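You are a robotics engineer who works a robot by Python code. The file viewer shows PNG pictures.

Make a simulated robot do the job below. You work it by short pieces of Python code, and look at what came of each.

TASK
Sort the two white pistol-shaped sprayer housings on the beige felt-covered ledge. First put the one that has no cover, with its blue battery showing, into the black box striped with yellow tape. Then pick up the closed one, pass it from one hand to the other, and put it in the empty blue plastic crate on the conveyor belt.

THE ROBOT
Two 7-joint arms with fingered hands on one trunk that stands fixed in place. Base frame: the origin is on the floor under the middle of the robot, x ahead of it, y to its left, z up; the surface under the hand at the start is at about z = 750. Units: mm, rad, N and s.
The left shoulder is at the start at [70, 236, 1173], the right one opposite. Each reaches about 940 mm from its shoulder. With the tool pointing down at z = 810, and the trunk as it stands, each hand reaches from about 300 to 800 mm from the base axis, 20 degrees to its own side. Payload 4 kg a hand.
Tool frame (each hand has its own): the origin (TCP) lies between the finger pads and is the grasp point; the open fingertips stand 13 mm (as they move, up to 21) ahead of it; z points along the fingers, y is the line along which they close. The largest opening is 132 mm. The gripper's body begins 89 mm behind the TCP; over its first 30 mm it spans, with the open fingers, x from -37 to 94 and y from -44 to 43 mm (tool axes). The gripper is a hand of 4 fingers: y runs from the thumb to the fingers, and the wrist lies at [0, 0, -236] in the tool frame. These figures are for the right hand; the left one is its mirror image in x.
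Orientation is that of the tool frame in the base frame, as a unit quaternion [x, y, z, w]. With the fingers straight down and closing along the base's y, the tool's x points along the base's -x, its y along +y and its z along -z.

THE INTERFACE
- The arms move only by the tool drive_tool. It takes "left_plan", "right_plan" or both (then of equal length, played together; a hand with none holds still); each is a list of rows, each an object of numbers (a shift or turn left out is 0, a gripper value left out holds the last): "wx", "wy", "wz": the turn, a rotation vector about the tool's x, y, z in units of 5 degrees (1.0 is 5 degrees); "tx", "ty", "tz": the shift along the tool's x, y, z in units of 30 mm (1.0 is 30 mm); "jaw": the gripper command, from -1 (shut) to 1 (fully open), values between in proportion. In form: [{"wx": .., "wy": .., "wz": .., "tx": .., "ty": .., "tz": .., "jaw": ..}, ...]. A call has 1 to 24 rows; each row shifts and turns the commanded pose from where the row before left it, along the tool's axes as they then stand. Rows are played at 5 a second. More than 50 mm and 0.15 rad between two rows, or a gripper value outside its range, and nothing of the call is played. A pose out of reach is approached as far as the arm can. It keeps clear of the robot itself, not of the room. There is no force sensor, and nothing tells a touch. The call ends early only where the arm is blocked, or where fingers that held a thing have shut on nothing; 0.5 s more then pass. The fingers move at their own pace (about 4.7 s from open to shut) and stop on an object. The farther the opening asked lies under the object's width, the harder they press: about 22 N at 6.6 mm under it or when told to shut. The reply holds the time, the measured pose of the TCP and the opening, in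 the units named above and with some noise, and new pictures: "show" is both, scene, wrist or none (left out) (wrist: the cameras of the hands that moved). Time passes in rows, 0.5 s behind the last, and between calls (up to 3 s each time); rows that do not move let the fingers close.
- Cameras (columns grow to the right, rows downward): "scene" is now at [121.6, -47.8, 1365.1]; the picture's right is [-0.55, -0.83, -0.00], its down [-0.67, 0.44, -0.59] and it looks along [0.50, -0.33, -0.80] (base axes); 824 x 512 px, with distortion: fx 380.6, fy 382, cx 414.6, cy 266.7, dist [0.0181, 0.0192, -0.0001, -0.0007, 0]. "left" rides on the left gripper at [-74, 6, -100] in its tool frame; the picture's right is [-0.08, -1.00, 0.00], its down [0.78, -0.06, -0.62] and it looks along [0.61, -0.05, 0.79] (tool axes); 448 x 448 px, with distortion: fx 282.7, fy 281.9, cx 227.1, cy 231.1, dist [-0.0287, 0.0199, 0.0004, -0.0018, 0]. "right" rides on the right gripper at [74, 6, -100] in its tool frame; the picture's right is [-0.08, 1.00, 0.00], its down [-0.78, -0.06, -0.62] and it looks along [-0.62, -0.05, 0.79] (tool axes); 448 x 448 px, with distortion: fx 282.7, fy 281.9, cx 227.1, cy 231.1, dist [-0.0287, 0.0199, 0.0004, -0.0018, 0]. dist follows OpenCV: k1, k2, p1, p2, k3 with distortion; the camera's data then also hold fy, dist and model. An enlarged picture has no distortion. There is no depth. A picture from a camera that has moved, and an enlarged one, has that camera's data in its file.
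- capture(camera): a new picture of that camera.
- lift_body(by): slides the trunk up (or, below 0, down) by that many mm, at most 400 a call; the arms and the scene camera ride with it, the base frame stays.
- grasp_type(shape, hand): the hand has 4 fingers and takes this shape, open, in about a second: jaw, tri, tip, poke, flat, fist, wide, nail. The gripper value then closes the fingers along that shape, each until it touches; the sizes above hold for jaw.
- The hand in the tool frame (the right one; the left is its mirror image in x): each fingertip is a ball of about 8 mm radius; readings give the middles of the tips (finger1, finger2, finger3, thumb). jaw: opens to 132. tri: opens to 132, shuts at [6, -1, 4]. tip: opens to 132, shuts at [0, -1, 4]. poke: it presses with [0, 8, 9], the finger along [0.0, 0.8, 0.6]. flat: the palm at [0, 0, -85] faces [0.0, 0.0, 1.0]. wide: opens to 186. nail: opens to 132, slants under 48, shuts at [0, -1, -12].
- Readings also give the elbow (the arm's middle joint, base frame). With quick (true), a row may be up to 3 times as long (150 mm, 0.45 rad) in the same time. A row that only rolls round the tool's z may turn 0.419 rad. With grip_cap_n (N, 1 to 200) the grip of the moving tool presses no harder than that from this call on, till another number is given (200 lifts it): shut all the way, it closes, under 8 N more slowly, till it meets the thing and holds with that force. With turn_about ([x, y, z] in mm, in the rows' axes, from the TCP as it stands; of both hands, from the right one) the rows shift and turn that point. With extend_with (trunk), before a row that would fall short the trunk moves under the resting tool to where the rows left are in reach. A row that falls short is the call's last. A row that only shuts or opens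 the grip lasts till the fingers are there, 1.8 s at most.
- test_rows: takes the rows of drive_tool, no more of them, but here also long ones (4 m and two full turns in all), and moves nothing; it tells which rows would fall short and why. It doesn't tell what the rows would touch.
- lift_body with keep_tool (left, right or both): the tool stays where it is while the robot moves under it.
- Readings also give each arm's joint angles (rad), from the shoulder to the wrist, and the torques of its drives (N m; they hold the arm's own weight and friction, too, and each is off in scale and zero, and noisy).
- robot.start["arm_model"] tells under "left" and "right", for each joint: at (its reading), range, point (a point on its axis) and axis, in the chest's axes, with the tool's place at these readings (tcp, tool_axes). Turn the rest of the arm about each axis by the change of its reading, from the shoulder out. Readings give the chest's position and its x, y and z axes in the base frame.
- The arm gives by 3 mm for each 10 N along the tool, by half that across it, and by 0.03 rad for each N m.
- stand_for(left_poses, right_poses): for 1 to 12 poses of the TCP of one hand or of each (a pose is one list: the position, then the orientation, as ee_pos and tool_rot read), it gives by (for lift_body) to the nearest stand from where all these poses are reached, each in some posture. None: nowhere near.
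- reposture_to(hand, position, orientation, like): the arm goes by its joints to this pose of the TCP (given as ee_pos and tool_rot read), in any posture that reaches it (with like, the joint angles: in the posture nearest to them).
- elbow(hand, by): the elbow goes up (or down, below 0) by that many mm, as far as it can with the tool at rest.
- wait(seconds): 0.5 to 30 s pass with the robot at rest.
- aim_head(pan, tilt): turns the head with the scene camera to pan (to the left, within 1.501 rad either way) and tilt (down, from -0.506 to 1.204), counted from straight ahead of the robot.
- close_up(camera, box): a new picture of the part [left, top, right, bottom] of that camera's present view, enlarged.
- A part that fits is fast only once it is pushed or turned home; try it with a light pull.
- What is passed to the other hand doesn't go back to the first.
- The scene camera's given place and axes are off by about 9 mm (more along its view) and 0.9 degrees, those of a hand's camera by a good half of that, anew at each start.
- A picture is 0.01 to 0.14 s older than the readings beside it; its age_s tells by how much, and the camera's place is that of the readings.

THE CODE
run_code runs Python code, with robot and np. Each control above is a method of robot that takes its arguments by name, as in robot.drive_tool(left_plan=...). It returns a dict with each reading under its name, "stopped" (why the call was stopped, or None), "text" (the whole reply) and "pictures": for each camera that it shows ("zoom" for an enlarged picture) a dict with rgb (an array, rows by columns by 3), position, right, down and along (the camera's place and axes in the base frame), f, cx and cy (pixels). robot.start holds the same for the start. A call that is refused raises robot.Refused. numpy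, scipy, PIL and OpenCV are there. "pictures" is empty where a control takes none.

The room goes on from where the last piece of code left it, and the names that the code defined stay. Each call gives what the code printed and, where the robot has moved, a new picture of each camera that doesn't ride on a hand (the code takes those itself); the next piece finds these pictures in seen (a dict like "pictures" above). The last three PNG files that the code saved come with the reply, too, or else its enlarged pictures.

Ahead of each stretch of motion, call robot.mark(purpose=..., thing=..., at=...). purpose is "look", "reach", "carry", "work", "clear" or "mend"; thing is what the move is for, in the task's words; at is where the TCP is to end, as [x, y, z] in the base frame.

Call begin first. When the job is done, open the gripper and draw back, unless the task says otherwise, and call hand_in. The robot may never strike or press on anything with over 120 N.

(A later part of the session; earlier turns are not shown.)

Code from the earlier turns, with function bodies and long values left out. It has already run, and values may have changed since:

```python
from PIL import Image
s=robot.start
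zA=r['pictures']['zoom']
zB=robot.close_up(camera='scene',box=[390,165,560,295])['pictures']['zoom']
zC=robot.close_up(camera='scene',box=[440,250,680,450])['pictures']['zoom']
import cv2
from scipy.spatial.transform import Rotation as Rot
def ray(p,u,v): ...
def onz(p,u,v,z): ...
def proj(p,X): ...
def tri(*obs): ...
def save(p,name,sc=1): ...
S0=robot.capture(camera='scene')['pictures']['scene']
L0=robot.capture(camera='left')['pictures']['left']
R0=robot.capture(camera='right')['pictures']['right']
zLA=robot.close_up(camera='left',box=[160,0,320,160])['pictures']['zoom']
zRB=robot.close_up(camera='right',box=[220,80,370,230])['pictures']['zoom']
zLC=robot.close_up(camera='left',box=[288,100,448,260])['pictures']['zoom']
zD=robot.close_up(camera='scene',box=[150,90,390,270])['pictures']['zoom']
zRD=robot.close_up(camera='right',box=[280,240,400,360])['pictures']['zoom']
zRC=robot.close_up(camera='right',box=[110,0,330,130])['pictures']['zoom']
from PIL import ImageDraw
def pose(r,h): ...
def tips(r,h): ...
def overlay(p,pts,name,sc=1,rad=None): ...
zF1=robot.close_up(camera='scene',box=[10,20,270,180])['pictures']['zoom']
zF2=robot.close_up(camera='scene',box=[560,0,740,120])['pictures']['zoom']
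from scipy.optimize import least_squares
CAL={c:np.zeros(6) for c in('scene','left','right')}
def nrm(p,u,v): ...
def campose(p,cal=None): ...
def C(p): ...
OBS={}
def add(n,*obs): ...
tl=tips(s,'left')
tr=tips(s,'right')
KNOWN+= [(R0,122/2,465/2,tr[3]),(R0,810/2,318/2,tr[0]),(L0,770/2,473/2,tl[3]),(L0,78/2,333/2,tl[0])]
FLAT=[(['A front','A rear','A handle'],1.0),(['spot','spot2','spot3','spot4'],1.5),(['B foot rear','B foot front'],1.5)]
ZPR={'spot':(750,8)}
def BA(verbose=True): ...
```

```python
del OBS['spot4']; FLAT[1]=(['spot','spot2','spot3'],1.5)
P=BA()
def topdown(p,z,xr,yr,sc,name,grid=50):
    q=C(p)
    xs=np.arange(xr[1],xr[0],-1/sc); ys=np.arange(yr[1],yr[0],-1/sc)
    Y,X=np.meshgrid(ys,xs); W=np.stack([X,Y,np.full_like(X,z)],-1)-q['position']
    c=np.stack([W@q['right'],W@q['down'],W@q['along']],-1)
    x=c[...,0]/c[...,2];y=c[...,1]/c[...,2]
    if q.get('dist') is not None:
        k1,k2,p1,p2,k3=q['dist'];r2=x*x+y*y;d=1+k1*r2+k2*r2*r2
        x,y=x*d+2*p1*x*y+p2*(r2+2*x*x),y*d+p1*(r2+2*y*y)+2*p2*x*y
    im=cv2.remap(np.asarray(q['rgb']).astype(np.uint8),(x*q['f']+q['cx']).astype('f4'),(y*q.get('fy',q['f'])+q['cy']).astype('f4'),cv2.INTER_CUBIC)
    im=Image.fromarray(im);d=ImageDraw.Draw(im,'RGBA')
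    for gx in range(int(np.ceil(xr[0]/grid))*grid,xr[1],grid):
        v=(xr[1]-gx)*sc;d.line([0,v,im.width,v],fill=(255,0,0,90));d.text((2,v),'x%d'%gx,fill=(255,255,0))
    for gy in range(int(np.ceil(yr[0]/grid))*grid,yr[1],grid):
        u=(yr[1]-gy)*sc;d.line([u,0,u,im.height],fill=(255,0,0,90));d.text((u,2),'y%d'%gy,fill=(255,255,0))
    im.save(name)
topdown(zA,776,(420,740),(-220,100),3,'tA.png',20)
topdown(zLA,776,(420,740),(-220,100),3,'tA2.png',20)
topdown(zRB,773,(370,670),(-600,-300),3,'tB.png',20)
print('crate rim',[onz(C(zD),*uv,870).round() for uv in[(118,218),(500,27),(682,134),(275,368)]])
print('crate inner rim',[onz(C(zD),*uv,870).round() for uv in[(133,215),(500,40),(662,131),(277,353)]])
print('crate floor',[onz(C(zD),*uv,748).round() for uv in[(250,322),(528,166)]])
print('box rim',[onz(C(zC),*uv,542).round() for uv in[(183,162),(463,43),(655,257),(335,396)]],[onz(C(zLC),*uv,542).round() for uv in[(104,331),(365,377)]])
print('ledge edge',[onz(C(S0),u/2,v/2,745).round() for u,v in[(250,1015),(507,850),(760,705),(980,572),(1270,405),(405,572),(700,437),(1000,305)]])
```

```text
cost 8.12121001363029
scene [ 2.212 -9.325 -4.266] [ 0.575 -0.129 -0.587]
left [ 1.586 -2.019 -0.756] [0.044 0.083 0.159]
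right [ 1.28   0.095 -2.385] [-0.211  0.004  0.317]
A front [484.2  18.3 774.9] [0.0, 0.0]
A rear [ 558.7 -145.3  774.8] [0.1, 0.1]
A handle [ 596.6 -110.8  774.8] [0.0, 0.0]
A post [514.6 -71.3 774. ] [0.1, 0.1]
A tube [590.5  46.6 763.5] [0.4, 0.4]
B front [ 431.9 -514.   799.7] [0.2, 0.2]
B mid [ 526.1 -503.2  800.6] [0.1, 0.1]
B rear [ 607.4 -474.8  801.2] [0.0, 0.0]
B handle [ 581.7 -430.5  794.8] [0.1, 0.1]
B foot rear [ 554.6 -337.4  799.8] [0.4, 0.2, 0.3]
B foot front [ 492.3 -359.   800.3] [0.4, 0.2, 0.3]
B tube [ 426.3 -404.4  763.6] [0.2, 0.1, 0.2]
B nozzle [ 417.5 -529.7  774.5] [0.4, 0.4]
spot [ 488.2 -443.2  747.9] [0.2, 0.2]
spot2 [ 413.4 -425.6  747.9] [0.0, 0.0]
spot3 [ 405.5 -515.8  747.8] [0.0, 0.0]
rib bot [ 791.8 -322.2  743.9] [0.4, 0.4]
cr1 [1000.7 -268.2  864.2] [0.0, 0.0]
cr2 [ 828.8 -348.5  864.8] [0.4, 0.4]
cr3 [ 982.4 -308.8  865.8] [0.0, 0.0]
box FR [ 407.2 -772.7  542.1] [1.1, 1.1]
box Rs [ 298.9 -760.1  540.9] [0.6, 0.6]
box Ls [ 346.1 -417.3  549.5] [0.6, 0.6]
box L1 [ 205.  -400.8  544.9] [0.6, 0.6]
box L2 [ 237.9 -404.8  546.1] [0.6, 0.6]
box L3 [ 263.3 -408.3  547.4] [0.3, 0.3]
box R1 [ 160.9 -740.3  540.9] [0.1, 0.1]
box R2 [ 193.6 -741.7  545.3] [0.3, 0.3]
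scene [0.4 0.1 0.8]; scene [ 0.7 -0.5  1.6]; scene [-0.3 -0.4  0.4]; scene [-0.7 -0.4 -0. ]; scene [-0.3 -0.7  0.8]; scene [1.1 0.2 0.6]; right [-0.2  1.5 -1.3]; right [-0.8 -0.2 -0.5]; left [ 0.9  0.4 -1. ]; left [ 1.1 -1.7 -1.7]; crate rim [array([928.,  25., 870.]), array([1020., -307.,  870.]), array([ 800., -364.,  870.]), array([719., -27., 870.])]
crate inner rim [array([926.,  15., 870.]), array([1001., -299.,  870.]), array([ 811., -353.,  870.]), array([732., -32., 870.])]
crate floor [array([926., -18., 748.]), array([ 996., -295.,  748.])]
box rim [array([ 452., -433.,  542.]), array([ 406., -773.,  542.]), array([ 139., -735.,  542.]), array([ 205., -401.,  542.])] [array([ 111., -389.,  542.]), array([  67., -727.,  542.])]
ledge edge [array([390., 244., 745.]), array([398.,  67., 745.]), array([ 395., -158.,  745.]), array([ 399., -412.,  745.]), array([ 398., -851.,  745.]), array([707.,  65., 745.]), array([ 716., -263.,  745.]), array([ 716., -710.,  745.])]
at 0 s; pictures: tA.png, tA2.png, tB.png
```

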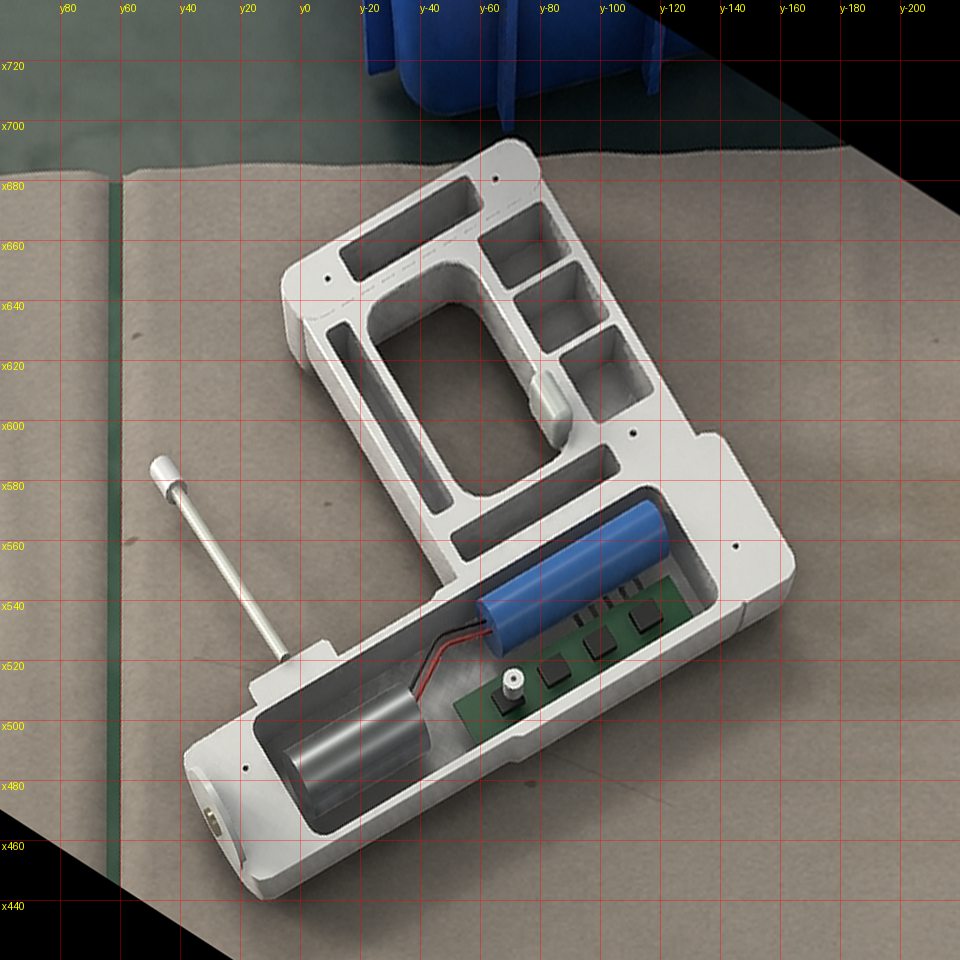

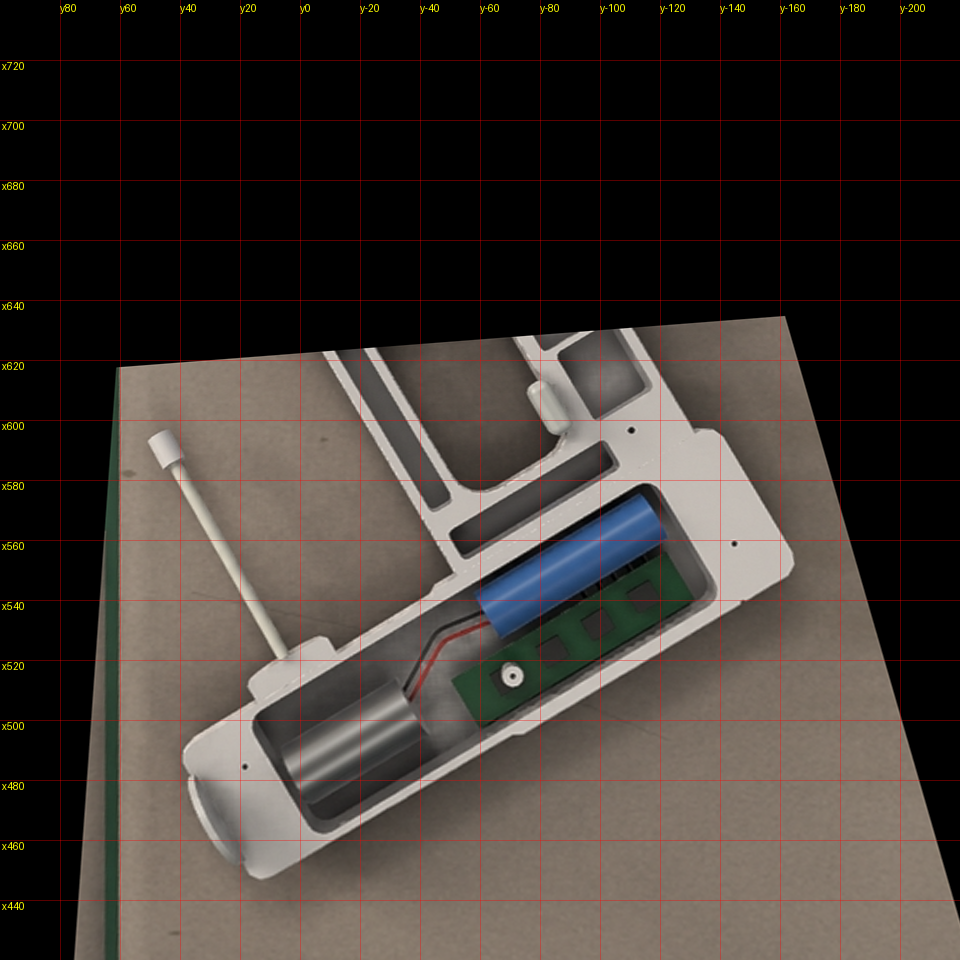

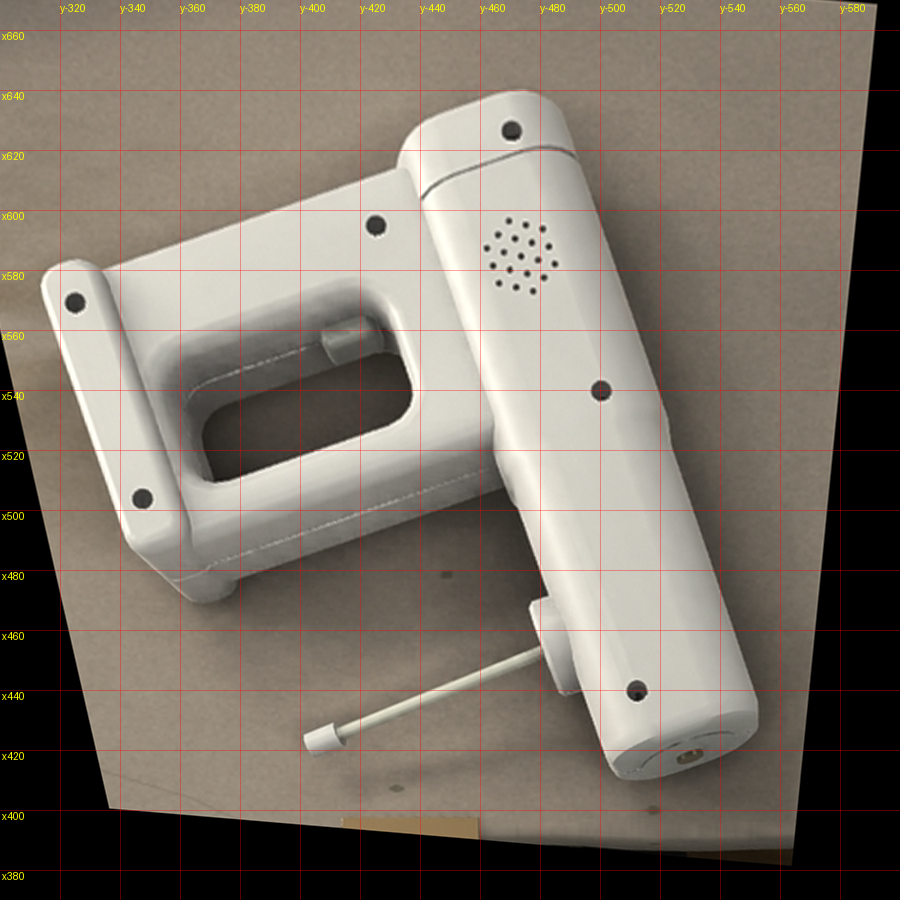

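```python
AM=s['arm_model']
def FK(h,q,chest=np.array([3.8,-2.1,1174.1]),cax=np.array(s['chest axes']),pts=False):
    m=AM[h];R=np.eye(3);t=np.zeros(3);ps=[];axs=[]
    for i in range(7):
        a=np.array(m['axis'][i]);a=a/np.linalg.norm(a);p=np.array(m['point'][i])
        ps.append(R@p+t);axs.append(R@a)
        Ri=cv2.Rodrigues(a*(q[i]-m['at'][i]))[0]
        t=R@(p-Ri@p)+t;R=R@Ri
    B=cax.T
    pos=chest+B@(R@np.array(m['tcp'])+t);Rt=B@R@np.array(m['tool_axes']).T
    if pts: return pos,Rt,[chest+B@p for p in ps],[B@a for a in axs]
    return pos,Rt
for h in('left','right'):
    p,R,ps,_=FK(h,s[h+'_joint angles'],pts=True);print(p,s[h+'_ee_pos'],ps[3],s[h+'_elbow'],[round(np.linalg.norm(ps[i]-ps[j])) for i,j in[(1,3),(3,4),(4,5)]])
def jac(h,q,ch):
    p,R,ps,ax=FK(h,q,ch,pts=True)
    return p,R,np.array([np.r_[np.cross(a,p-o)/300,a] for o,a in zip(ps,ax)]).T
def IK(h,pos,R,q0,dz=0,it=60,marg=0.03):
    ch=np.array([3.8,-2.1,1174.1+dz]);rg=np.array(AM[h]['range']);q=np.array(q0,float)
    lo,hi=rg[:,0]+marg,rg[:,1]-marg
    for k in range(it):
        p,Rc,J=jac(h,q,ch);e=np.r_[(pos-p)/300,Rot.from_matrix(R@Rc.T).as_rotvec()]
        if np.linalg.norm(e)<5e-4:break
        for _ in range(3):
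            dq=J.T@np.linalg.solve(J@J.T+1e-3*np.eye(6),e)
            bad=((q<=lo)&(dq<0))|((q>=hi)&(dq>0))
            if not bad.any():break
            J[:,bad]=0
        q=np.clip(q+dq*min(1,0.3/max(1e-9,np.abs(dq).max())),lo,hi)
    return q,np.linalg.norm(e)*300
# finger geometry from the scene picture (left hand, near face of finger / thumb)
pL,RL=pose(s,'left')
def onplane(p,u,v,X,n):
    o,d=ray(C(p),u,v);return o+d*((X-o)@n)/(d@n)
for n,u,v,x in[('DIP',207,502,34),('PIP',140,296,35),('tipend',285,641,23),('nail',245,645,23),('pad',328,600,23),('tDIP',1022,226,11),('tPIP',880,74,12),('ttipend',1080,345,0),('tnail',1124,322,0)]:
    print(n,(RL.T@(onplane(zF1,u/1.5,v/1.5,pL+RL@[x,0,0],RL[:,0])-pL)).round(1))
print('thumb joints, far/near faces',RL.T@(tri((C(zF1),1022/1.5,226/1.5),(C(L0),814/2,491/2))[0]-pL))
topdown(zD,870,(680,1060),(-400,60),2,'tD.png',20)
topdown(zD,748,(680,1060),(-400,60),2,'tD2.png',20)
topdown(zB,774.5,(370,670),(-600,-300),3,'tB2.png',20)
print('box floor',tri((C(zC),484,185),(C(zRC),58,43)),tri((C(zC),452,148),(C(zRC),66,98)),tri((C(zC),553,266),(C(zLC),351,258)),tri((C(zC),533,243),(C(zLC),369,234)))
```

```text
[ 531.261  -35.184 1182.613] [534.4, -37.5, 1179.7] [ 284.805  139.352 1432.221] [284.1, 137.1, 1429.4] [349, 282, 78]
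[ 374.258 -553.278 1148.459] [376.6, -555.7, 1145.4] [  90.054 -467.54  1433.7  ] [87.1, -470.7, 1434.1] [349, 282, 78]
DIP [ 34.   71.4 -17.7]
PIP [ 35.   60.1 -49.5]
tipend [23.  78.4 13.9]
nail [23.  83.9 12.5]
pad [23.  68.6  9. ]
tDIP [ 11.  -69.8 -16.7]
tPIP [ 12.  -55.5 -47.9]
ttipend [ -0.  -74.1  14. ]
tnail [ -0.  -84.4  11.9]
thumb joints, far/near faces [ -5.772 -73.821 -10.78 ]
box floor (array([ 298.793, -753.248,  414.552]), [0.3, 0.3]) (array([ 351.529, -758.176,  415.816]), [0.9, 0.9]) (array([ 188.145, -694.44 ,  469.438]), [5.3, 5.3]) (array([ 216.614, -705.855,  459.956]), [4.0, 4.0])
at 0 s; pictures: tD.png, tD2.png, tB2.png
```

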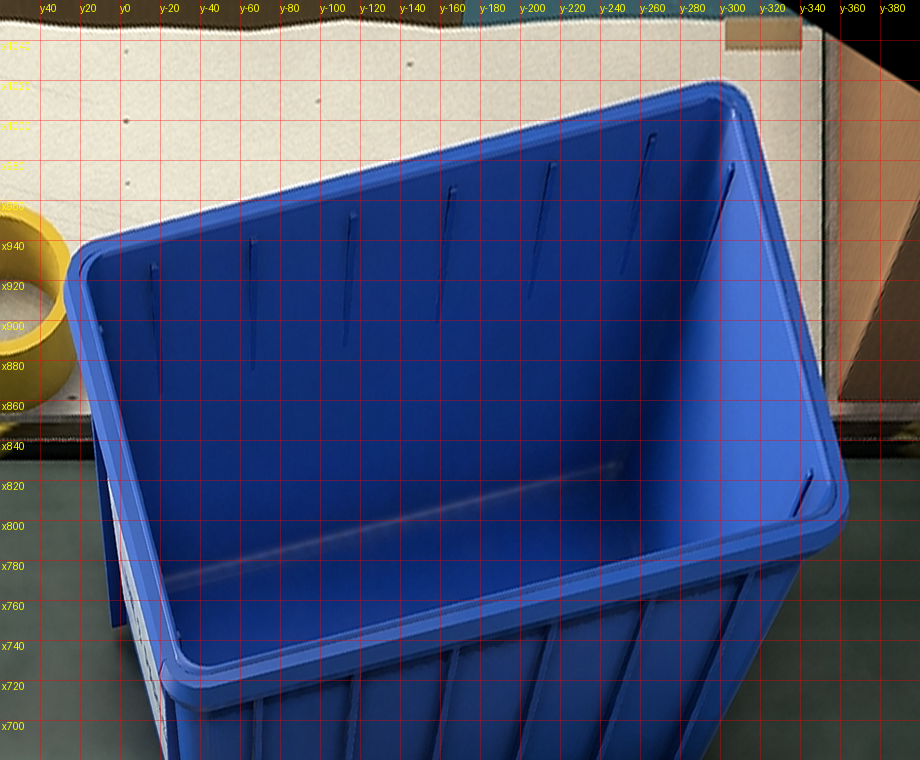

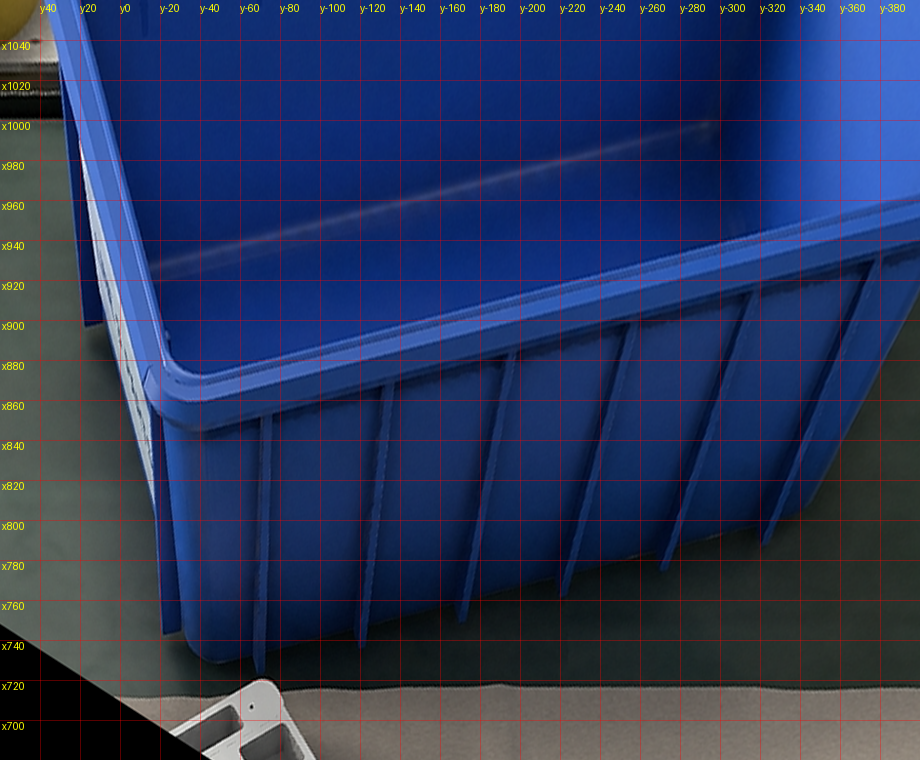

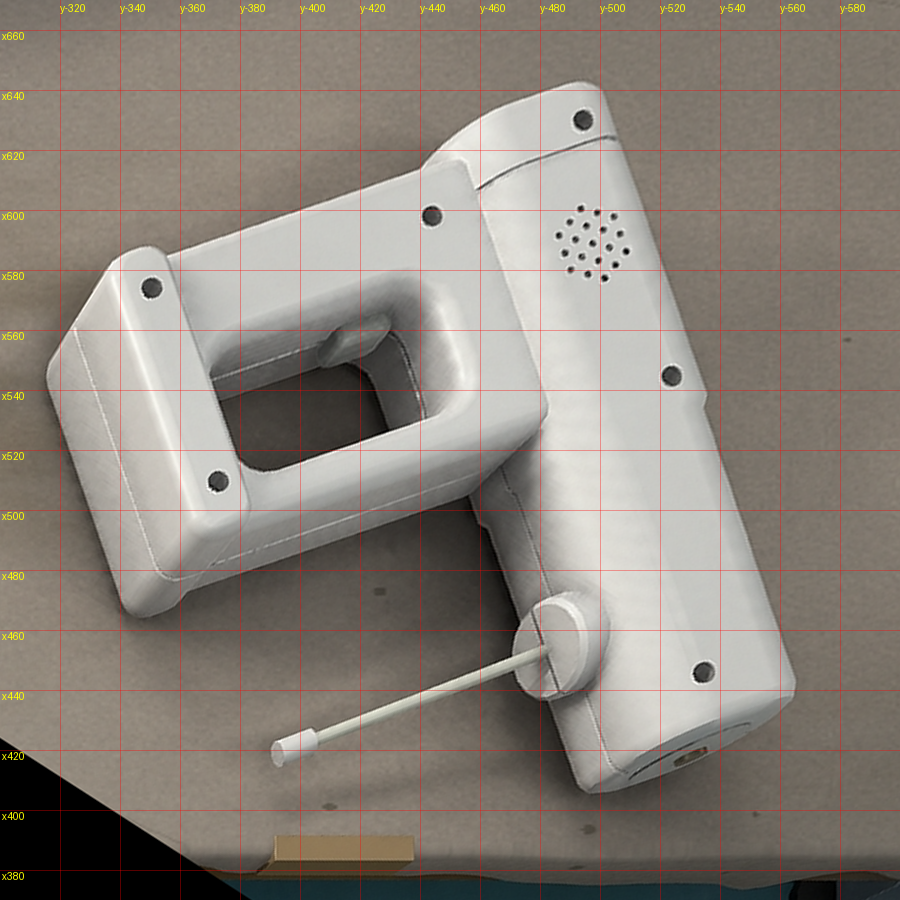

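```python
def Rz(d): return Rot.from_euler('z',d,degrees=True).as_matrix()
def Rx(d): return Rot.from_euler('x',d,degrees=True).as_matrix()
def Ry(d): return Rot.from_euler('y',d,degrees=True).as_matrix()
def T(p,R=np.eye(3)):
    M=np.eye(4);M[:3,:3]=R;M[:3,3]=p;return M
inv=np.linalg.inv
def frame(z,y):
    z=np.array(z,float);z/=np.linalg.norm(z);y=np.array(y,float);y=y-z*(y@z);y/=np.linalg.norm(y)
    return np.column_stack([np.cross(y,z),y,z])
TA=T([467,29,774.8],Rz(-59.4)); TB=T([417.5,-529.7,774.5],Rz(19))
for n in P:
    if n[0] in 'AB': print(n,(inv(TA if n[0]=='A' else TB)@np.r_[P[n],1])[:3].round(1))
for n,xy in dict(hf0=(549,-51),hf1=(634,-2),hr0=(596.5,-131.5),hr1=(678,-81),rear=(575,-152.5),top=(520,-115),topf=(470,-27),botf=(532,-28),foot=(672,-33),footf=(642,6),footr=(684,-80),hole0=(583,-77),hole1=(648,-38),holef=(600,-38),holer=(630,-67),trig=(600,-78),trig2=(591,-86)).items(): print(n,(inv(TA)@np.r_[xy,775,1])[:2].round(1),end='; ')
print()
for n,xy in dict(hf0=(514,-465),hf1=(481,-372),foot=(520,-339),footf=(477,-360)).items(): print(n,(inv(TB)@np.r_[xy,775,1])[:2].round(1),end='; ')
print()
rng=np.random.default_rng(0)
def sols(h,M,dz,n=40):
    rg=np.array(AM[h]['range']);out=[]
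    for _ in range(n):
        q,e=IK(h,M[:3,3],M[:3,:3],rng.uniform(rg[:,0],rg[:,1]),dz)
        if e<1: out.append(q)
    return out
def marg(h,q):
    rg=np.array(AM[h]['range']);return np.minimum(q-rg[:,0],rg[:,1]-q).min()
def elb(h,q,dz): return FK(h,q,np.array([3.8,-2.1,1174.1+dz]),pts=True)[2][3]
def show(h,M,dz,n=40,k=4):
    o=sorted(sols(h,M,dz,n),key=lambda q:q[2])
    print(h,M[:3,3].round(),'dz',dz,len(o))
    for i in sorted(set(np.linspace(0,len(o)-1,k).astype(int))) if o else []: print('   ',o[i].round(2),'m',round(marg(h,o[i]),2),'elbow',elb(h,o[i],dz).round())
def GL(v,th,w=0,ys=1): # left grasp in object frame
    t=np.radians(th);return T([156.5,v,w],frame([0,-np.sin(t),-np.cos(t)],[ys,0,0]))@T([0,0,-10])
def GR(v,th,w=0,ys=1):
    t=np.radians(th);return T([156.5,v,w],frame([0,-np.sin(t),np.cos(t)],[ys,0,0]))@T([0,0,-10])
for ys in(1,-1):
  for v,th in[(60,27),(90,20),(90,25)]:
    print('pick',ys,v,th);show('left',TB@GL(v,th,0,ys),-160)
CR=T([869,-170,748],Rz(14.5))
# handle toward robot, flipped
TC1=CR@T([61,105+20,27],np.column_stack([[0,-1,0],[-1,0,0],[0,0,-1]]))
for v,th in[(45,27),(60,23),(100,15),(115,10)]:
    print('place',v,th);show('right',TC1@GR(v,th),-160)
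```

```text
A front [18.   9.4  0.1]
A rear [196.7  -9.8  -0. ]
A handle [186.3  40.4  -0. ]
A post [110.6 -10.   -0.8]
A tube [ 47.7 115.3 -11.3]
B front [18.8 10.2 25.2]
B mid [111.3 -10.3  26.1]
B rear [197.4  -9.9  26.7]
B handle [187.5  40.4  20.3]
B foot rear [192.3 137.2  25.3]
B foot front [126.3 137.1  25.8]
B tube [ 49.1 115.6 -10.9]
B nozzle [ 0. -0. -0.]
hf0 [110.6  29.9]; hf1 [111.7 128. ]; hr0 [204.1  29.8]; hr1 [202.1 125.6]; rear [211.2   0.6]; top [150.9 -27.7]; topf [ 49.7 -25.9]; botf [82.1 26.9]; foot [157.7 144.9]; footf [108.9 138.9]; footr [204.3 131.3]; hole0 [150.3  45.9]; hole1 [149.8 121.7]; holef [125.4  80.4]; holer [165.6  91.4]; trig [159.8  60. ]; trig2 [162.1  48.2]; 
hf0 [112.3  29.8]; hf1 [111.4 128.4]; foot [159.  146.9]; footf [111.5 141.1]; 
pick 1 60 27
left [ 544. -418.  783.] dz -160 0
pick 1 90 20
left [ 535. -390.  784.] dz -160 0
pick 1 90 25
left [ 535. -390.  784.] dz -160 0
pick -1 60 27
left [ 544. -418.  783.] dz -160 0
pick -1 90 20
left [ 535. -390.  784.] dz -160 0
pick -1 90 25
left [ 535. -390.  784.] dz -160 0
place 45 27
right [ 888. -198.  784.] dz -160 0
place 60 23
right [ 874. -201.  784.] dz -160 0
place 100 15
right [ 837. -211.  785.] dz -160 7
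    [ 1.48  0.01  0.03  0.18 -0.24 -1.4   1.54] m 0.14 elbow [ 419. -240. 1014.]
    [ 1.48  0.01  0.03  0.18 -0.24 -1.4   1.54] m 0.14 elbow [ 419. -240. 1014.]
    [ 1.41 -0.01  0.05  0.31 -0.1  -1.47  1.42] m 0.27 elbow [ 418. -233.  991.]
    [ 1.48 -0.05  0.09  0.17  0.23 -1.4   1.11] m 0.14 elbow [ 419. -222. 1016.]
place 115 10
right [ 823. -214.  785.] dz -160 0
at 0 s; pictures: none, as the robot has not moved
```

```python
TA=T([466.6,29.7,774.8],Rz(-59.4))
for dz in(-120,-200,-260):
  for v,th in[(100,38),(100,41),(100,44),(100,48)]:
    print('pick',v,th,end=' ');show('left',TB@GL(v,th,0,1),dz,n=20,k=2)
TC1=CR@T([59,105+30,27],np.column_stack([[0,-1,0],[-1,0,0],[0,0,-1]]))
for dz in (-120,-200):
  for v,th in[(44,28),(44,31),(44,34)]:
    print('place',v,th,end=' ');show('right',TC1@GR(v,th),dz,k=6)
print(robot.stand_for(left_poses=[list((TB@GL(100,42))[:3,3])+list(Rot.from_matrix((TB@GL(100,42))[:3,:3]).as_quat())])['text'])
```

```text
pick 100 38 left [ 531. -378.  782.] dz -120 0
pick 100 41 left [ 531. -378.  782.] dz -120 10
    [ 1.67 -0.37 -1.86  1.07 -0.63  0.04 -2.82] m 0.03 elbow [ 383.   82. 1077.]
    [ 1.27 -0.37 -1.23  0.95 -0.99 -0.42  2.87] m 0.03 elbow [373.  82. 971.]
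pick 100 44 left [ 531. -378.  782.] dz -120 12
    [ 1.56 -0.31 -1.72  1.11 -0.68 -0.09 -2.97] m 0.03 elbow [ 392.  100. 1045.]
    [ 1.08 -0.37 -1.    1.01 -0.98 -0.63  2.63] m 0.03 elbow [356.  85. 921.]
pick 100 48 left [ 530. -377.  781.] dz -120 12
    [ 1.83 -0.37 -2.16  1.22 -0.24  0.02 -2.54] m 0.03 elbow [ 379.   85. 1117.]
    [ 0.92 -0.37 -0.86  1.1  -0.91 -0.76  2.42] m 0.03 elbow [333.  88. 879.]
pick 100 38 left [ 531. -378.  782.] dz -200 0
pick 100 41 left [ 531. -378.  782.] dz -200 5
    [ 1.91 -0.37 -1.91  1.12 -0.59  0.2  -2.63] m 0.03 elbow [ 369.   82. 1069.]
    [ 1.67 -0.35 -1.55  1.04 -0.9  -0.03 -2.97] m 0.03 elbow [ 385.   87. 1007.]
pick 100 44 left [ 531. -378.  782.] dz -200 11
    [ 2.   -0.37 -2.06  1.21 -0.37  0.19 -2.46] m 0.03 elbow [ 362.   84. 1091.]
    [ 1.32 -0.37 -1.05  1.02 -1.11 -0.49  2.9 ] m 0.03 elbow [378.  84. 911.]
pick 100 48 left [ 530. -377.  781.] dz -200 9
    [ 2.05 -0.37 -2.17  1.28 -0.2   0.12 -2.36] m 0.03 elbow [ 357.   86. 1105.]
    [ 1.15 -0.37 -0.9   1.11 -1.08 -0.67  2.72] m 0.03 elbow [366.  87. 863.]
pick 100 38 left [ 531. -378.  782.] dz -260 0
pick 100 41 left [ 531. -378.  782.] dz -260 2
    [ 2.06 -0.37 -1.91  1.12 -0.56  0.31 -2.53] m 0.03 elbow [ 352.   82. 1051.]
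    [ 2.06 -0.37 -1.91  1.12 -0.56  0.31 -2.53] m 0.03 elbow [ 352.   82. 1051.]
pick 100 44 left [ 531. -378.  782.] dz -260 2
    [ 2.15 -0.37 -2.08  1.21 -0.32  0.3  -2.35] m 0.03 elbow [ 341.   84. 1074.]
    [ 2.02 -0.33 -1.88  1.18 -0.55  0.23 -2.56] m 0.07 elbow [ 363.   96. 1044.]
pick 100 48 left [ 530. -377.  781.] dz -260 8
    [ 2.21 -0.37 -2.18  1.29 -0.14  0.22 -2.24] m 0.03 elbow [ 334.   86. 1087.]
    [ 1.34 -0.37 -0.93  1.08 -1.16 -0.55  2.91] m 0.03 elbow [381.  86. 861.]
place 44 28 right [ 884. -188.  784.] dz -120 10
    [ 1.39 -0.04  0.12  0.18 -0.   -1.1   1.31] m 0.14 elbow [ 418. -226. 1024.]
    [ 1.39 -0.04  0.12  0.18 -0.   -1.1   1.3 ] m 0.14 elbow [ 418. -226. 1024.]
    [ 1.39 -0.04  0.12  0.18 -0.   -1.1   1.3 ] m 0.14 elbow [ 418. -226. 1024.]
    [ 1.39 -0.04  0.12  0.18 -0.   -1.1   1.3 ] m 0.14 elbow [ 418. -226. 1024.]
    [ 1.39 -0.04  0.12  0.18 -0.   -1.1   1.3 ] m 0.14 elbow [ 418. -226. 1024.]
    [ 1.39 -0.04  0.12  0.18  0.   -1.1   1.3 ] m 0.14 elbow [ 418. -226. 1024.]
place 44 31 right [ 884. -188.  784.] dz -120 22
    [ 1.6  -0.01 -2.54  0.23 -0.55  0.72 -2.47] m 0.03 elbow [ 418. -215. 1039.]
    [ 1.6  -0.01 -2.54  0.23 -0.55  0.72 -2.47] m 0.03 elbow [ 418. -215. 1039.]
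    [ 1.42  0.04 -0.19  0.12 -0.52 -0.93  1.88] m 0.08 elbow [ 419. -244. 1034.]
    [ 1.31  0.04 -0.08  0.34 -0.47 -1.07  1.8 ] m 0.31 elbow [ 414. -247.  994.]
    [ 1.24 -0.1   0.2   0.49  0.19 -1.18  1.08] m 0.31 elbow [ 408. -208.  970.]
    [ 1.43 -0.11  0.47  0.15  0.53 -0.94  0.7 ] m 0.11 elbow [ 418. -212. 1035.]
place 44 34 right [ 883. -188.  783.] dz -120 25
    [ 1.72  0.1  -2.54  0.57 -0.43  0.53 -2.35] m 0.03 elbow [ 418. -253. 1081.]
    [ 1.54 -0.04 -2.26  0.06 -0.74  0.61 -2.78] m 0.03 elbow [ 416. -196. 1024.]
    [ 1.59  0.03 -2.16  0.22 -0.76  0.48 -2.81] m 0.19 elbow [ 419. -218. 1043.]
    [ 1.14 -0.05  0.12  0.64 -0.09 -1.2   1.37] m 0.35 elbow [ 398. -221.  936.]
    [ 1.33 -0.19  0.56  0.41  0.67 -0.96  0.48] m 0.21 elbow [ 411. -187.  997.]
    [ 1.65 -0.06  2.54  0.35  0.71  0.46 -1.02] m 0.03 elbow [ 419. -233. 1055.]
place 44 28 right [ 884. -188.  784.] dz -200 8
    [ 1.51 -0.    0.03  0.17 -0.24 -1.2   1.55] m 0.14 elbow [ 419. -235.  984.]
    [ 1.51 -0.    0.03  0.17 -0.24 -1.2   1.55] m 0.14 elbow [ 419. -235.  984.]
    [ 1.51 -0.    0.04  0.17 -0.23 -1.2   1.55] m 0.14 elbow [ 419. -235.  984.]
    [ 1.44 -0.06  0.14  0.31  0.1  -1.27  1.23] m 0.27 elbow [ 419. -219.  961.]
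    [ 1.45 -0.07  0.15  0.3   0.14 -1.26  1.18] m 0.26 elbow [ 419. -217.  963.]
    [ 1.52 -0.07  0.2   0.17  0.24 -1.19  1.09] m 0.13 elbow [ 419. -217.  987.]
place 44 31 right [ 884. -188.  784.] dz -200 11
    [ 1.55  0.05 -0.17  0.1  -0.61 -1.03  1.94] m 0.07 elbow [ 418. -247.  997.]
    [ 1.55  0.05 -0.17  0.1  -0.6  -1.03  1.93] m 0.06 elbow [ 418. -246.  998.]
    [ 1.54  0.05 -0.17  0.12 -0.61 -1.04  1.94] m 0.08 elbow [ 418. -247.  995.]
    [ 1.31 -0.07  0.14  0.56  0.09 -1.34  1.22] m 0.33 elbow [ 413. -214.  915.]
    [ 1.35 -0.12  0.2   0.49  0.36 -1.29  0.95] m 0.29 elbow [ 415. -202.  930.]
    [ 1.39 -0.13  0.25  0.43  0.47 -1.25  0.84] m 0.27 elbow [ 416. -198.  943.]
place 44 34 right [ 883. -188.  783.] dz -200 17
    [ 1.85  0.1  -2.54  0.59 -0.51  0.61 -2.37] m 0.03 elbow [ 411. -253. 1046.]
    [ 1.72  0.03 -2.22  0.25 -0.84  0.58 -2.78] m 0.22 elbow [ 417. -219. 1007.]
    [ 1.57  0.08 -0.42  0.11 -0.83 -0.82  2.23] m 0.07 elbow [ 418. -250. 1001.]
    [ 1.55  0.08 -0.41  0.13 -0.84 -0.83  2.24] m 0.09 elbow [ 418. -252.  997.]
    [ 1.29  0.04  0.01  0.58 -0.54 -1.25  1.84] m 0.44 elbow [ 413. -248.  908.]
    [ 1.74 -0.03  2.54  0.28  0.83  0.57 -0.93] m 0.03 elbow [ 418. -243. 1007.]
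by: -200.0
at 0 s; pictures: scene
```

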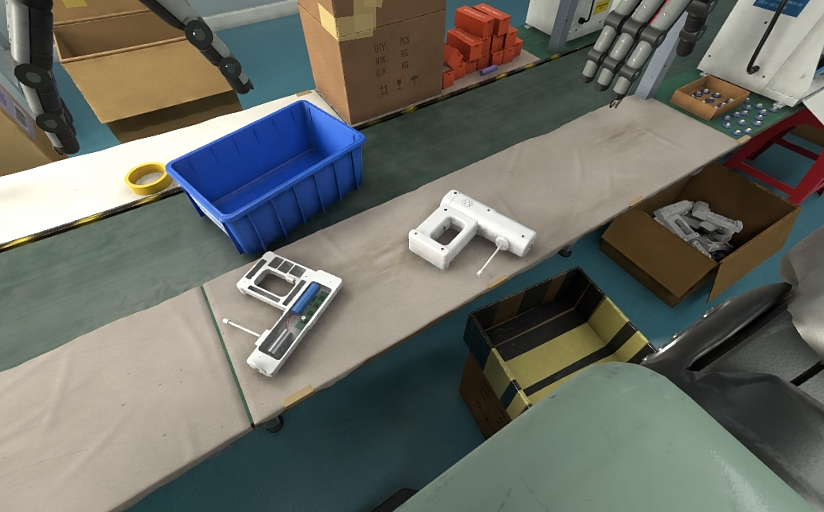

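```python
DZ=-140
for v,th in[(92,42),(92,44),(92,46)]:
    print('pick',v,th,end=' ');show('left',TB@GL(v,th,0,-1),DZ,n=20,k=3)
print('A')
for n,G in dict(a=T([157,45,0],frame([0,0,-1],[1,0,0])),a2=T([157,68,0],frame([0,0,-1],[-1,0,0])),hole=T([142,9,0],frame([0,0,-1],[0,-1,0]))).items():
    print(n,end=' ');show('right',TA@G,DZ,n=60,k=8)
print('box')
for yaw in (-10,-100,170,80):
    print(yaw,end=' ');show('right',T([260,-580,445],frame([0,0,-1],Rz(yaw)[:,0])),DZ,n=40,k=6)
def THO(p,psi,yaw):
    return T(p,Rz(yaw)@Ry(-psi)@np.column_stack([[0,0,-1],[-1,0,0],[0,1,0]]))@T([-156,-65,0])
for psi in(-30,0,30):
    H=THO([560,-60,1000],psi,0);print('HO',psi,H[:3,1])
    show('left',H@GL(92,44,0,-1),DZ,n=30,k=4);show('right',H@GR(44,31),DZ,n=30,k=5)
```

```text
pick 92 42 left [ 533. -385.  782.] dz -140 6
    [ 1.4  -0.37 -1.36  0.96 -0.94 -0.27 -0.13] m 0.03 elbow [380.  81. 986.]
    [ 1.4  -0.37 -1.36  0.96 -0.94 -0.27 -0.13] m 0.03 elbow [380.  81. 986.]
    [ 1.39 -0.37 -1.36  0.96 -0.94 -0.28 -0.13] m 0.03 elbow [379.  81. 986.]
pick 92 44 left [ 533. -385.  782.] dz -140 5
    [ 1.76 -0.37 -1.95  1.11 -0.51  0.07  0.43] m 0.03 elbow [ 381.   83. 1081.]
    [ 1.52 -0.33 -1.59  1.05 -0.78 -0.13  0.07] m 0.07 elbow [ 388.   93. 1017.]
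    [ 1.22 -0.37 -1.13  0.98 -0.98 -0.49 -0.35] m 0.03 elbow [370.  83. 940.]
pick 92 46 left [ 533. -385.  781.] dz -140 8
    [ 1.73 -0.34 -1.93  1.15 -0.49  0.02  0.41] m 0.06 elbow [ 386.   91. 1074.]
    [ 1.11 -0.37 -1.01  1.02 -0.97 -0.6  -0.48] m 0.03 elbow [360.  85. 911.]
    [ 1.11 -0.37 -1.01  1.02 -0.97 -0.6  -0.48] m 0.03 elbow [360.  85. 911.]
A
a right [585. -83. 775.] dz -140 8
    [ 2.23  0.05 -2.54  1.56 -0.65  0.67 -2.18] m 0.03 elbow [ 361. -236. 1227.]
    [ 2.17  0.12 -2.4   1.53 -0.84  0.62 -2.28] m 0.16 elbow [ 371. -255. 1210.]
    [ 2.1   0.17 -2.28  1.5  -0.99  0.56 -2.37] m 0.28 elbow [ 380. -270. 1191.]
    [ 2.08  0.18 -2.25  1.49 -1.03  0.54 -2.39] m 0.32 elbow [ 382. -274. 1185.]
    [ 1.99  0.23 -2.09  1.46 -1.2   0.45 -2.47] m 0.27 elbow [ 392. -288. 1160.]
    [ 1.91  0.26 -1.96  1.42 -1.32  0.37 -2.53] m 0.15 elbow [ 398. -296. 1138.]
    [ 1.83  0.28 -1.83  1.39 -1.44  0.28 -2.58] m 0.03 elbow [ 403. -301. 1114.]
    [ 1.83  0.28 -1.83  1.39 -1.44  0.28 -2.58] m 0.03 elbow [ 403. -301. 1114.]
a2 right [605. -71. 775.] dz -140 7
    [ 2.19  0.01 -2.54  1.45 -0.67  0.72  0.93] m 0.03 elbow [ 368. -221. 1215.]
    [ 2.02  0.14 -2.2   1.36 -1.1   0.55  0.68] m 0.36 elbow [ 391. -257. 1169.]
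    [ 1.99  0.15 -2.14  1.34 -1.17  0.51  0.64] m 0.3 elbow [ 395. -262. 1159.]
    [ 1.95  0.17 -2.07  1.32 -1.24  0.46  0.6 ] m 0.22 elbow [ 399. -267. 1148.]
    [ 1.85  0.2  -1.89  1.27 -1.4   0.34  0.52] m 0.07 elbow [ 406. -275. 1120.]
    [ 1.83  0.21 -1.86  1.26 -1.43  0.31  0.5 ] m 0.04 elbow [ 408. -276. 1114.]
    [ 1.82  0.21 -1.85  1.26 -1.44  0.3   0.5 ] m 0.03 elbow [ 408. -277. 1112.]
hole right [547. -88. 775.] dz -140 6
    [ 2.16  0.23 -2.29  1.69 -0.95  0.51 -0.69] m 0.28 elbow [ 368. -290. 1208.]
    [ 1.89  0.35 -1.88  1.61 -1.36  0.29 -0.86] m 0.1 elbow [ 393. -325. 1132.]
    [ 1.88  0.35 -1.86  1.61 -1.38  0.28 -0.87] m 0.09 elbow [ 394. -326. 1129.]
    [ 1.88  0.35 -1.86  1.61 -1.38  0.28 -0.87] m 0.08 elbow [ 394. -326. 1128.]
    [ 1.86  0.35 -1.83  1.6  -1.4   0.27 -0.87] m 0.06 elbow [ 395. -327. 1124.]
    [ 1.84  0.36 -1.8   1.59 -1.43  0.25 -0.88] m 0.04 elbow [ 396. -328. 1117.]
box
-10 right [ 260. -580.  445.] dz -140 24
    [ 1.42  1.48 -2.46  1.61 -0.53 -0.05  1.85] m 0.11 elbow [ 117. -579. 1003.]
    [-0.56  1.03  0.23  1.51 -1.14 -0.43  1.37] m 0.32 elbow [   4. -536.  872.]
    [-0.4   0.71  0.54  1.44 -1.42 -0.76  1.14] m 0.05 elbow [  -3. -473.  791.]
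    [-0.01  0.03  0.96  1.62  0.41 -1.64 -1.19] m 0.36 elbow [  84. -272.  688.]
    [ 2.91  1.66  2.48  1.59 -0.68 -0.11  1.74] m 0.05 elbow [  83. -579.  979.]
    [ 2.87  1.67  2.54  1.59 -0.69 -0.11  1.73] m 0.03 elbow [  81. -579.  977.]
-100 right [ 260. -580.  445.] dz -140 23
    [ 1.23  1.5  -2.24  1.61 -0.56 -0.06 -2.88] m 0.12 elbow [ 111. -580.  999.]
    [-0.58  1.06  0.2   1.52 -1.11 -0.4   2.97] m 0.03 elbow [   7. -542.  881.]
    [ 0.02  0.18  0.75  1.45  1.39 -1.69 -0.4 ] m 0.08 elbow [ 101. -319.  697.]
    [ 0.01  0.    1.09  1.63 -0.08 -1.64  0.73] m 0.37 elbow [  88. -264.  687.]
    [ 0.15  0.12  1.38  1.44 -1.43 -1.69  1.79] m 0.04 elbow [ 126. -309.  698.]
    [ 1.48  0.56  2.54  1.6   0.65 -0.09 -1.98] m 0.03 elbow [ 351. -436.  984.]
170 right [ 260. -580.  445.] dz -140 26
    [ 1.48  1.47 -2.54  1.61 -0.52 -0.04 -1.28] m 0.03 elbow [ 120. -579. 1004.]
    [-0.27  1.47 -0.61  1.59 -0.69 -0.11 -1.41] m 0.77 elbow [  81. -579.  977.]
    [-0.01  0.03  0.98  1.62  0.35 -1.64  1.99] m 0.36 elbow [  84. -270.  688.]
    [ 0.09  0.05  1.3   1.55 -0.96 -1.66  2.97] m 0.03 elbow [ 110. -283.  691.]
    [ 1.32  0.39  2.34  1.56  0.9  -0.23 -0.22] m 0.23 elbow [ 368. -388.  935.]
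    [ 1.48  0.56  2.54  1.6   0.65 -0.09 -0.41] m 0.03 elbow [ 351. -436.  984.]
80 right [ 260. -580.  445.] dz -140 23
    [ 1.48  1.47 -2.54  1.61 -0.52 -0.04  0.29] m 0.03 elbow [ 120. -579. 1004.]
    [ 0.74  1.51 -1.72  1.6  -0.6  -0.07  0.23] m 0.85 elbow [ 102. -580.  993.]
    [-0.61  1.21  0.05  1.55 -0.97 -0.28 -0.06] m 0.49 elbow [  27. -561.  917.]
    [-0.01  0.06  0.9   1.6   0.66 -1.65 -2.95] m 0.05 elbow [  85. -280.  689.]
    [ 1.41  0.48  2.45  1.58  0.77 -0.15  1.25] m 0.12 elbow [ 362. -413.  962.]
    [ 2.87  1.67  2.53  1.59 -0.69 -0.11  0.16] m 0.03 elbow [  81. -579.  977.]
HO -30 [-0.866  0.     0.5  ]
left [ 530.  -53. 1017.] dz -140 15
    [ 2.66  0.46 -2.5   2.3   0.1  -0.38  2.77] m 0.07 elbow [ 242.  373. 1305.]
    [ 1.8   0.78 -1.44  2.29 -0.7  -0.43  2.53] m 0.22 elbow [ 331.  458. 1100.]
    [ 1.11  0.4  -0.54  2.25 -1.42 -0.59  2.36] m 0.04 elbow [375. 358. 914.]
    [-0.66  2.53  0.87  2.3  -0.13 -0.38  2.7 ] m 0.04 elbow [ 268.  417. 1258.]
right [573. -69. 992.] dz -140 15
    [ 2.37  1.   -2.48  2.12  0.15  0.17 -0.91] m 0.08 elbow [ 231. -517. 1163.]
    [ 0.97  0.98 -0.63  2.1  -0.79  0.09 -1.22] m 0.42 elbow [ 257. -513.  937.]
    [ 0.75  0.48 -0.03  2.04 -1.42 -0.12 -1.38] m 0.04 elbow [ 303. -395.  830.]
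    [-0.54  2.53  0.14  2.1   0.69  0.11 -0.73] m 0.03 elbow [ 246. -430. 1265.]
    [-1.12  2.01  1.14  2.12 -0.13  0.17 -1.  ] m 0.03 elbow [ 231. -538. 1097.]
HO 0 [-1.  0.  0.]
left [ 526.  -53. 1000.] dz -140 14
    [ 1.44  0.84 -1.6   2.39  0.16 -0.74  1.36] m 0.12 elbow [ 323.  474. 1000.]
    [ 1.16  0.82 -1.28  2.39 -0.01 -0.73  1.3 ] m 0.12 elbow [312. 469. 939.]
    [ 0.41  0.12 -0.27  2.38 -0.9  -0.8   1.  ] m 0.13 elbow [235. 270. 728.]
    [-1.02  2.54  0.72  2.39  0.68 -0.77  1.54] m 0.03 elbow [ 336.  417. 1171.]
right [ 576.  -69. 1000.] dz -140 14
    [ 2.19  1.03 -2.51  2.16  0.48  0.04 -1.52] m 0.06 elbow [ 243. -524. 1127.]
    [ 1.85  1.17 -2.04  2.16  0.23  0.06 -1.6 ] m 0.35 elbow [ 231. -543. 1066.]
    [ 0.51  0.49 -0.01  2.12 -1.06 -0.08 -1.99] m 0.39 elbow [ 246. -399.  782.]
    [-0.74  2.43  0.2   2.13  0.9  -0.04 -1.4 ] m 0.14 elbow [ 272. -458. 1211.]
    [-1.03  2.06  0.76  2.16  0.41  0.05 -1.54] m 0.12 elbow [ 239. -531. 1109.]
HO 30 [-0.866  0.    -0.5  ]
left [531. -53. 983.] dz -140 10
    [ 1.77  0.44 -2.53  2.17  1.43 -0.45  0.63] m 0.03 elbow [ 392.  367. 1071.]
    [ 0.72  0.72 -1.19  2.23  0.42 -0.22  0.37] m 0.28 elbow [265. 442. 830.]
    [ 0.05 -0.37  0.03  2.21 -1.02 -0.33 -0.06] m 0.03 elbow [118. 111. 712.]
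    [ 0.05 -0.37  0.03  2.21 -1.02 -0.33 -0.06] m 0.03 elbow [118. 111. 712.]
right [ 574.  -69. 1007.] dz -140 13
    [ 1.95  0.96 -2.48  2.05  0.87  0.13 -2.06] m 0.09 elbow [ 278. -509. 1091.]
    [ 1.29  1.14 -1.58  2.08  0.4   0.22 -2.22] m 0.43 elbow [ 237. -538.  986.]
    [ 0.46  0.82 -0.41  2.08 -0.32  0.23 -2.47] m 0.43 elbow [ 206. -482.  828.]
    [ 0.38  0.26  0.14  2.04 -1.07  0.08 -2.7 ] m 0.3 elbow [ 225. -327.  736.]
    [-1.12  2.24  0.55  2.05  0.96  0.11 -2.03] m 0.03 elbow [ 287. -498. 1109.]
at 0 s; pictures: none, as the robot has not moved
```

```python
from scipy.spatial.transform import Slerp
from scipy.interpolate import PchipInterpolator
ST={'r':s}
def meas(h,r=None):
    p,R=pose(r or ST['r'],h);return T(p,R)
CMD={h:meas(h) for h in('left','right')}
def row(A,B,jaw=None):
    D=inv(A)@B;t=D[:3,3]/30;w=np.degrees(Rot.from_matrix(D[:3,:3]).as_rotvec())/5
    d=dict(tx=float(t[0]),ty=float(t[1]),tz=float(t[2]),wx=float(w[0]),wy=float(w[1]),wz=float(w[2]))
    if jaw is not None:d['jaw']=float(jaw)
    return d
def ang(A,B): return Rot.from_matrix(A[:3,:3].T@B[:3,:3]).magnitude()
def path(keys,n=None,step=35,rstep=0.11,ease=True):
    d=np.array([max(np.linalg.norm(a[:3,3]-b[:3,3])/step,ang(a,b)/rstep,1e-3) for a,b in zip(keys,keys[1:])]);t=np.r_[0,np.cumsum(d)]
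    if n is None:n=int(np.ceil(t[-1]))+(2 if ease else 0)
    w=np.ones(n)
    if ease and n>=4: w[0]=w[-1]=.4;w[1]=w[-2]=.8
    ss=np.minimum(np.cumsum(w)/w.sum()*t[-1],t[-1])
    pp=PchipInterpolator(t,np.array([k[:3,3] for k in keys]))(ss);rr=Slerp(t,Rot.from_matrix([k[:3,:3] for k in keys]))(ss).as_matrix()
    return [T(p,R) for p,R in zip(pp,rr)]
def jawv(op): return float(np.clip(op/66-1,-1,1))
def rows(A,ps,op=None):
    out=[]
    for B in ps: out.append(row(A,B,None if op is None else jawv(op)));A=B
    return out
def rep(r,hs=('left','right')):
    ST['r']=r;print('t',r['time_s'],'stopped',r['stopped'],'chest',r['chest position'])
    for h in hs:
        M=meas(h);print(h,r[h+'_ee_pos'],'err',(M[:3,3]-CMD[h][:3,3]).round(1),round(np.degrees(ang(M,CMD[h])),2),'open',r[h+'_opening'],'\n  q',r[h+'_joint angles'],'\n  tau',r[h+'_joint torques'],'\n  tips',r[h+'_fingertips'],'elbow',r[h+'_elbow'])
def go(left=None,right=None,lop=None,rop=None,test=False,**kw):
    a={}
    if left is not None:a['left_plan']=rows(CMD['left'],left,lop)
    if right is not None:a['right_plan']=rows(CMD['right'],right,rop)
    if test: print(robot.test_rows(**a)['text']);return
    r=robot.drive_tool(**a,**kw)
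    for h,p in(('left',left),('right',right)):
        if p is not None: CMD[h]=p[-1] if r['stopped'] is None else meas(h,r)
    rep(r,[h for h,p in(('left',left),('right',right)) if p is not None]);return r
def up(M,dz,dx=0,dy=0): return T([dx,dy,dz])@M
def cap(c):
    p=robot.capture(camera=c)['pictures'][c];p['cam']=c;return p
def zoom(c,box):
    p=robot.close_up(camera=c,box=[int(b) for b in box])['pictures']['zoom'];p['cam']=c;return p
GA=T([157,68,0],frame([0,0,-1],[-1,0,0]))
MA=TA@GA
go(right=path([CMD['right'],up(MA,140),MA],n=20),test=True)
go(right=path([CMD['right'],up(MA,280),up(MA,140)],n=20),test=True)
LP=T([500,260,1120],frame([0.35,-0.2,-0.9],[-0.5,0.85,0]))
go(left=path([CMD['left'],LP],n=14),test=True)
show('right',up(MA,130),0,n=40,k=4);show('right',MA,0,n=40,k=4);show('right',up(MA,130),-140,n=40,k=4)
```

```text
right hand would fall short: row 8, 9, 10, 11, 12, 13, 14, 15, 16, 17, 18, 19, 20 (row 8: joint 2, 5 at its end (1 is at the shoulder); short by 30.0 mm and 0.017 rad; another posture of the arm reaches the last pose; with extend_with the robot looks for a place from which the rows are in reach)
right fingertips at the last pose, as now bent (base frame): [[550.0, -18.0, 771.0], [569.0, -6.0, 771.0], [589.0, 6.0, 771.0], [645.0, -135.0, 772.0]]
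right hand would fall short: row 7, 8, 9, 10, 11, 12, 13, 14, 15, 16, 17, 18, 19, 20 (row 7: joint 2, 5 at its end (1 is at the shoulder); short by 24.0 mm and 0.017 rad; the last pose is in reach with the trunk moved by 150.0 mm; with extend_with the robot looks for a place from which the rows are in reach)
right fingertips at the last pose, as now bent (base frame): [[549.0, -18.0, 911.0], [569.0, -6.0, 911.0], [589.0, 5.0, 911.0], [644.0, -135.0, 912.0]]
every row is in reach
left fingertips at the last pose, as now bent (base frame): [[489.0, 334.0, 1095.0], [469.0, 323.0, 1090.0], [450.0, 311.0, 1085.0], [530.0, 196.0, 1143.0]]
right [605. -71. 905.] dz 0 6
    [ 2.17  0.01 -2.53  1.45 -0.68  0.7   0.93] m 0.03 elbow [ 372. -222. 1349.]
    [ 2.09  0.08 -2.37  1.4  -0.9   0.62  0.79] m 0.2 elbow [ 384. -242. 1327.]
    [ 1.86  0.2  -1.94  1.28 -1.35  0.36  0.54] m 0.11 elbow [ 406. -274. 1261.]
    [ 1.8   0.21 -1.83  1.25 -1.44  0.28  0.5 ] m 0.03 elbow [ 410. -277. 1244.]
right [605. -71. 775.] dz 0 19
    [ 1.88 -0.   -2.54  1.33 -0.67  0.51  0.89] m 0.03 elbow [ 409. -216. 1257.]
    [ 1.55  0.19 -1.84  1.16 -1.31  0.09  0.45] m 0.16 elbow [ 417. -271. 1159.]
    [ 1.45  0.2  -1.65  1.11 -1.43 -0.06  0.37] m 0.04 elbow [ 414. -274. 1131.]
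    [ 0.55 -0.19 -0.18  1.39 -0.18 -1.97 -1.69] m 0.04 elbow [ 276. -163.  902.]
right [605. -71. 905.] dz -140 5
    [ 2.38  0.01 -2.49  1.37 -0.83  0.96  0.81] m 0.08 elbow [ 328. -219. 1269.]
    [ 2.21  0.1  -2.15  1.24 -1.32  0.76  0.51] m 0.15 elbow [ 361. -243. 1227.]
    [ 2.16  0.11 -2.06  1.2  -1.42  0.69  0.46] m 0.05 elbow [ 369. -247. 1214.]
    [ 2.15  0.12 -2.05  1.19 -1.44  0.67  0.45] m 0.03 elbow [ 370. -248. 1212.]
at 0 s; pictures: scene
```

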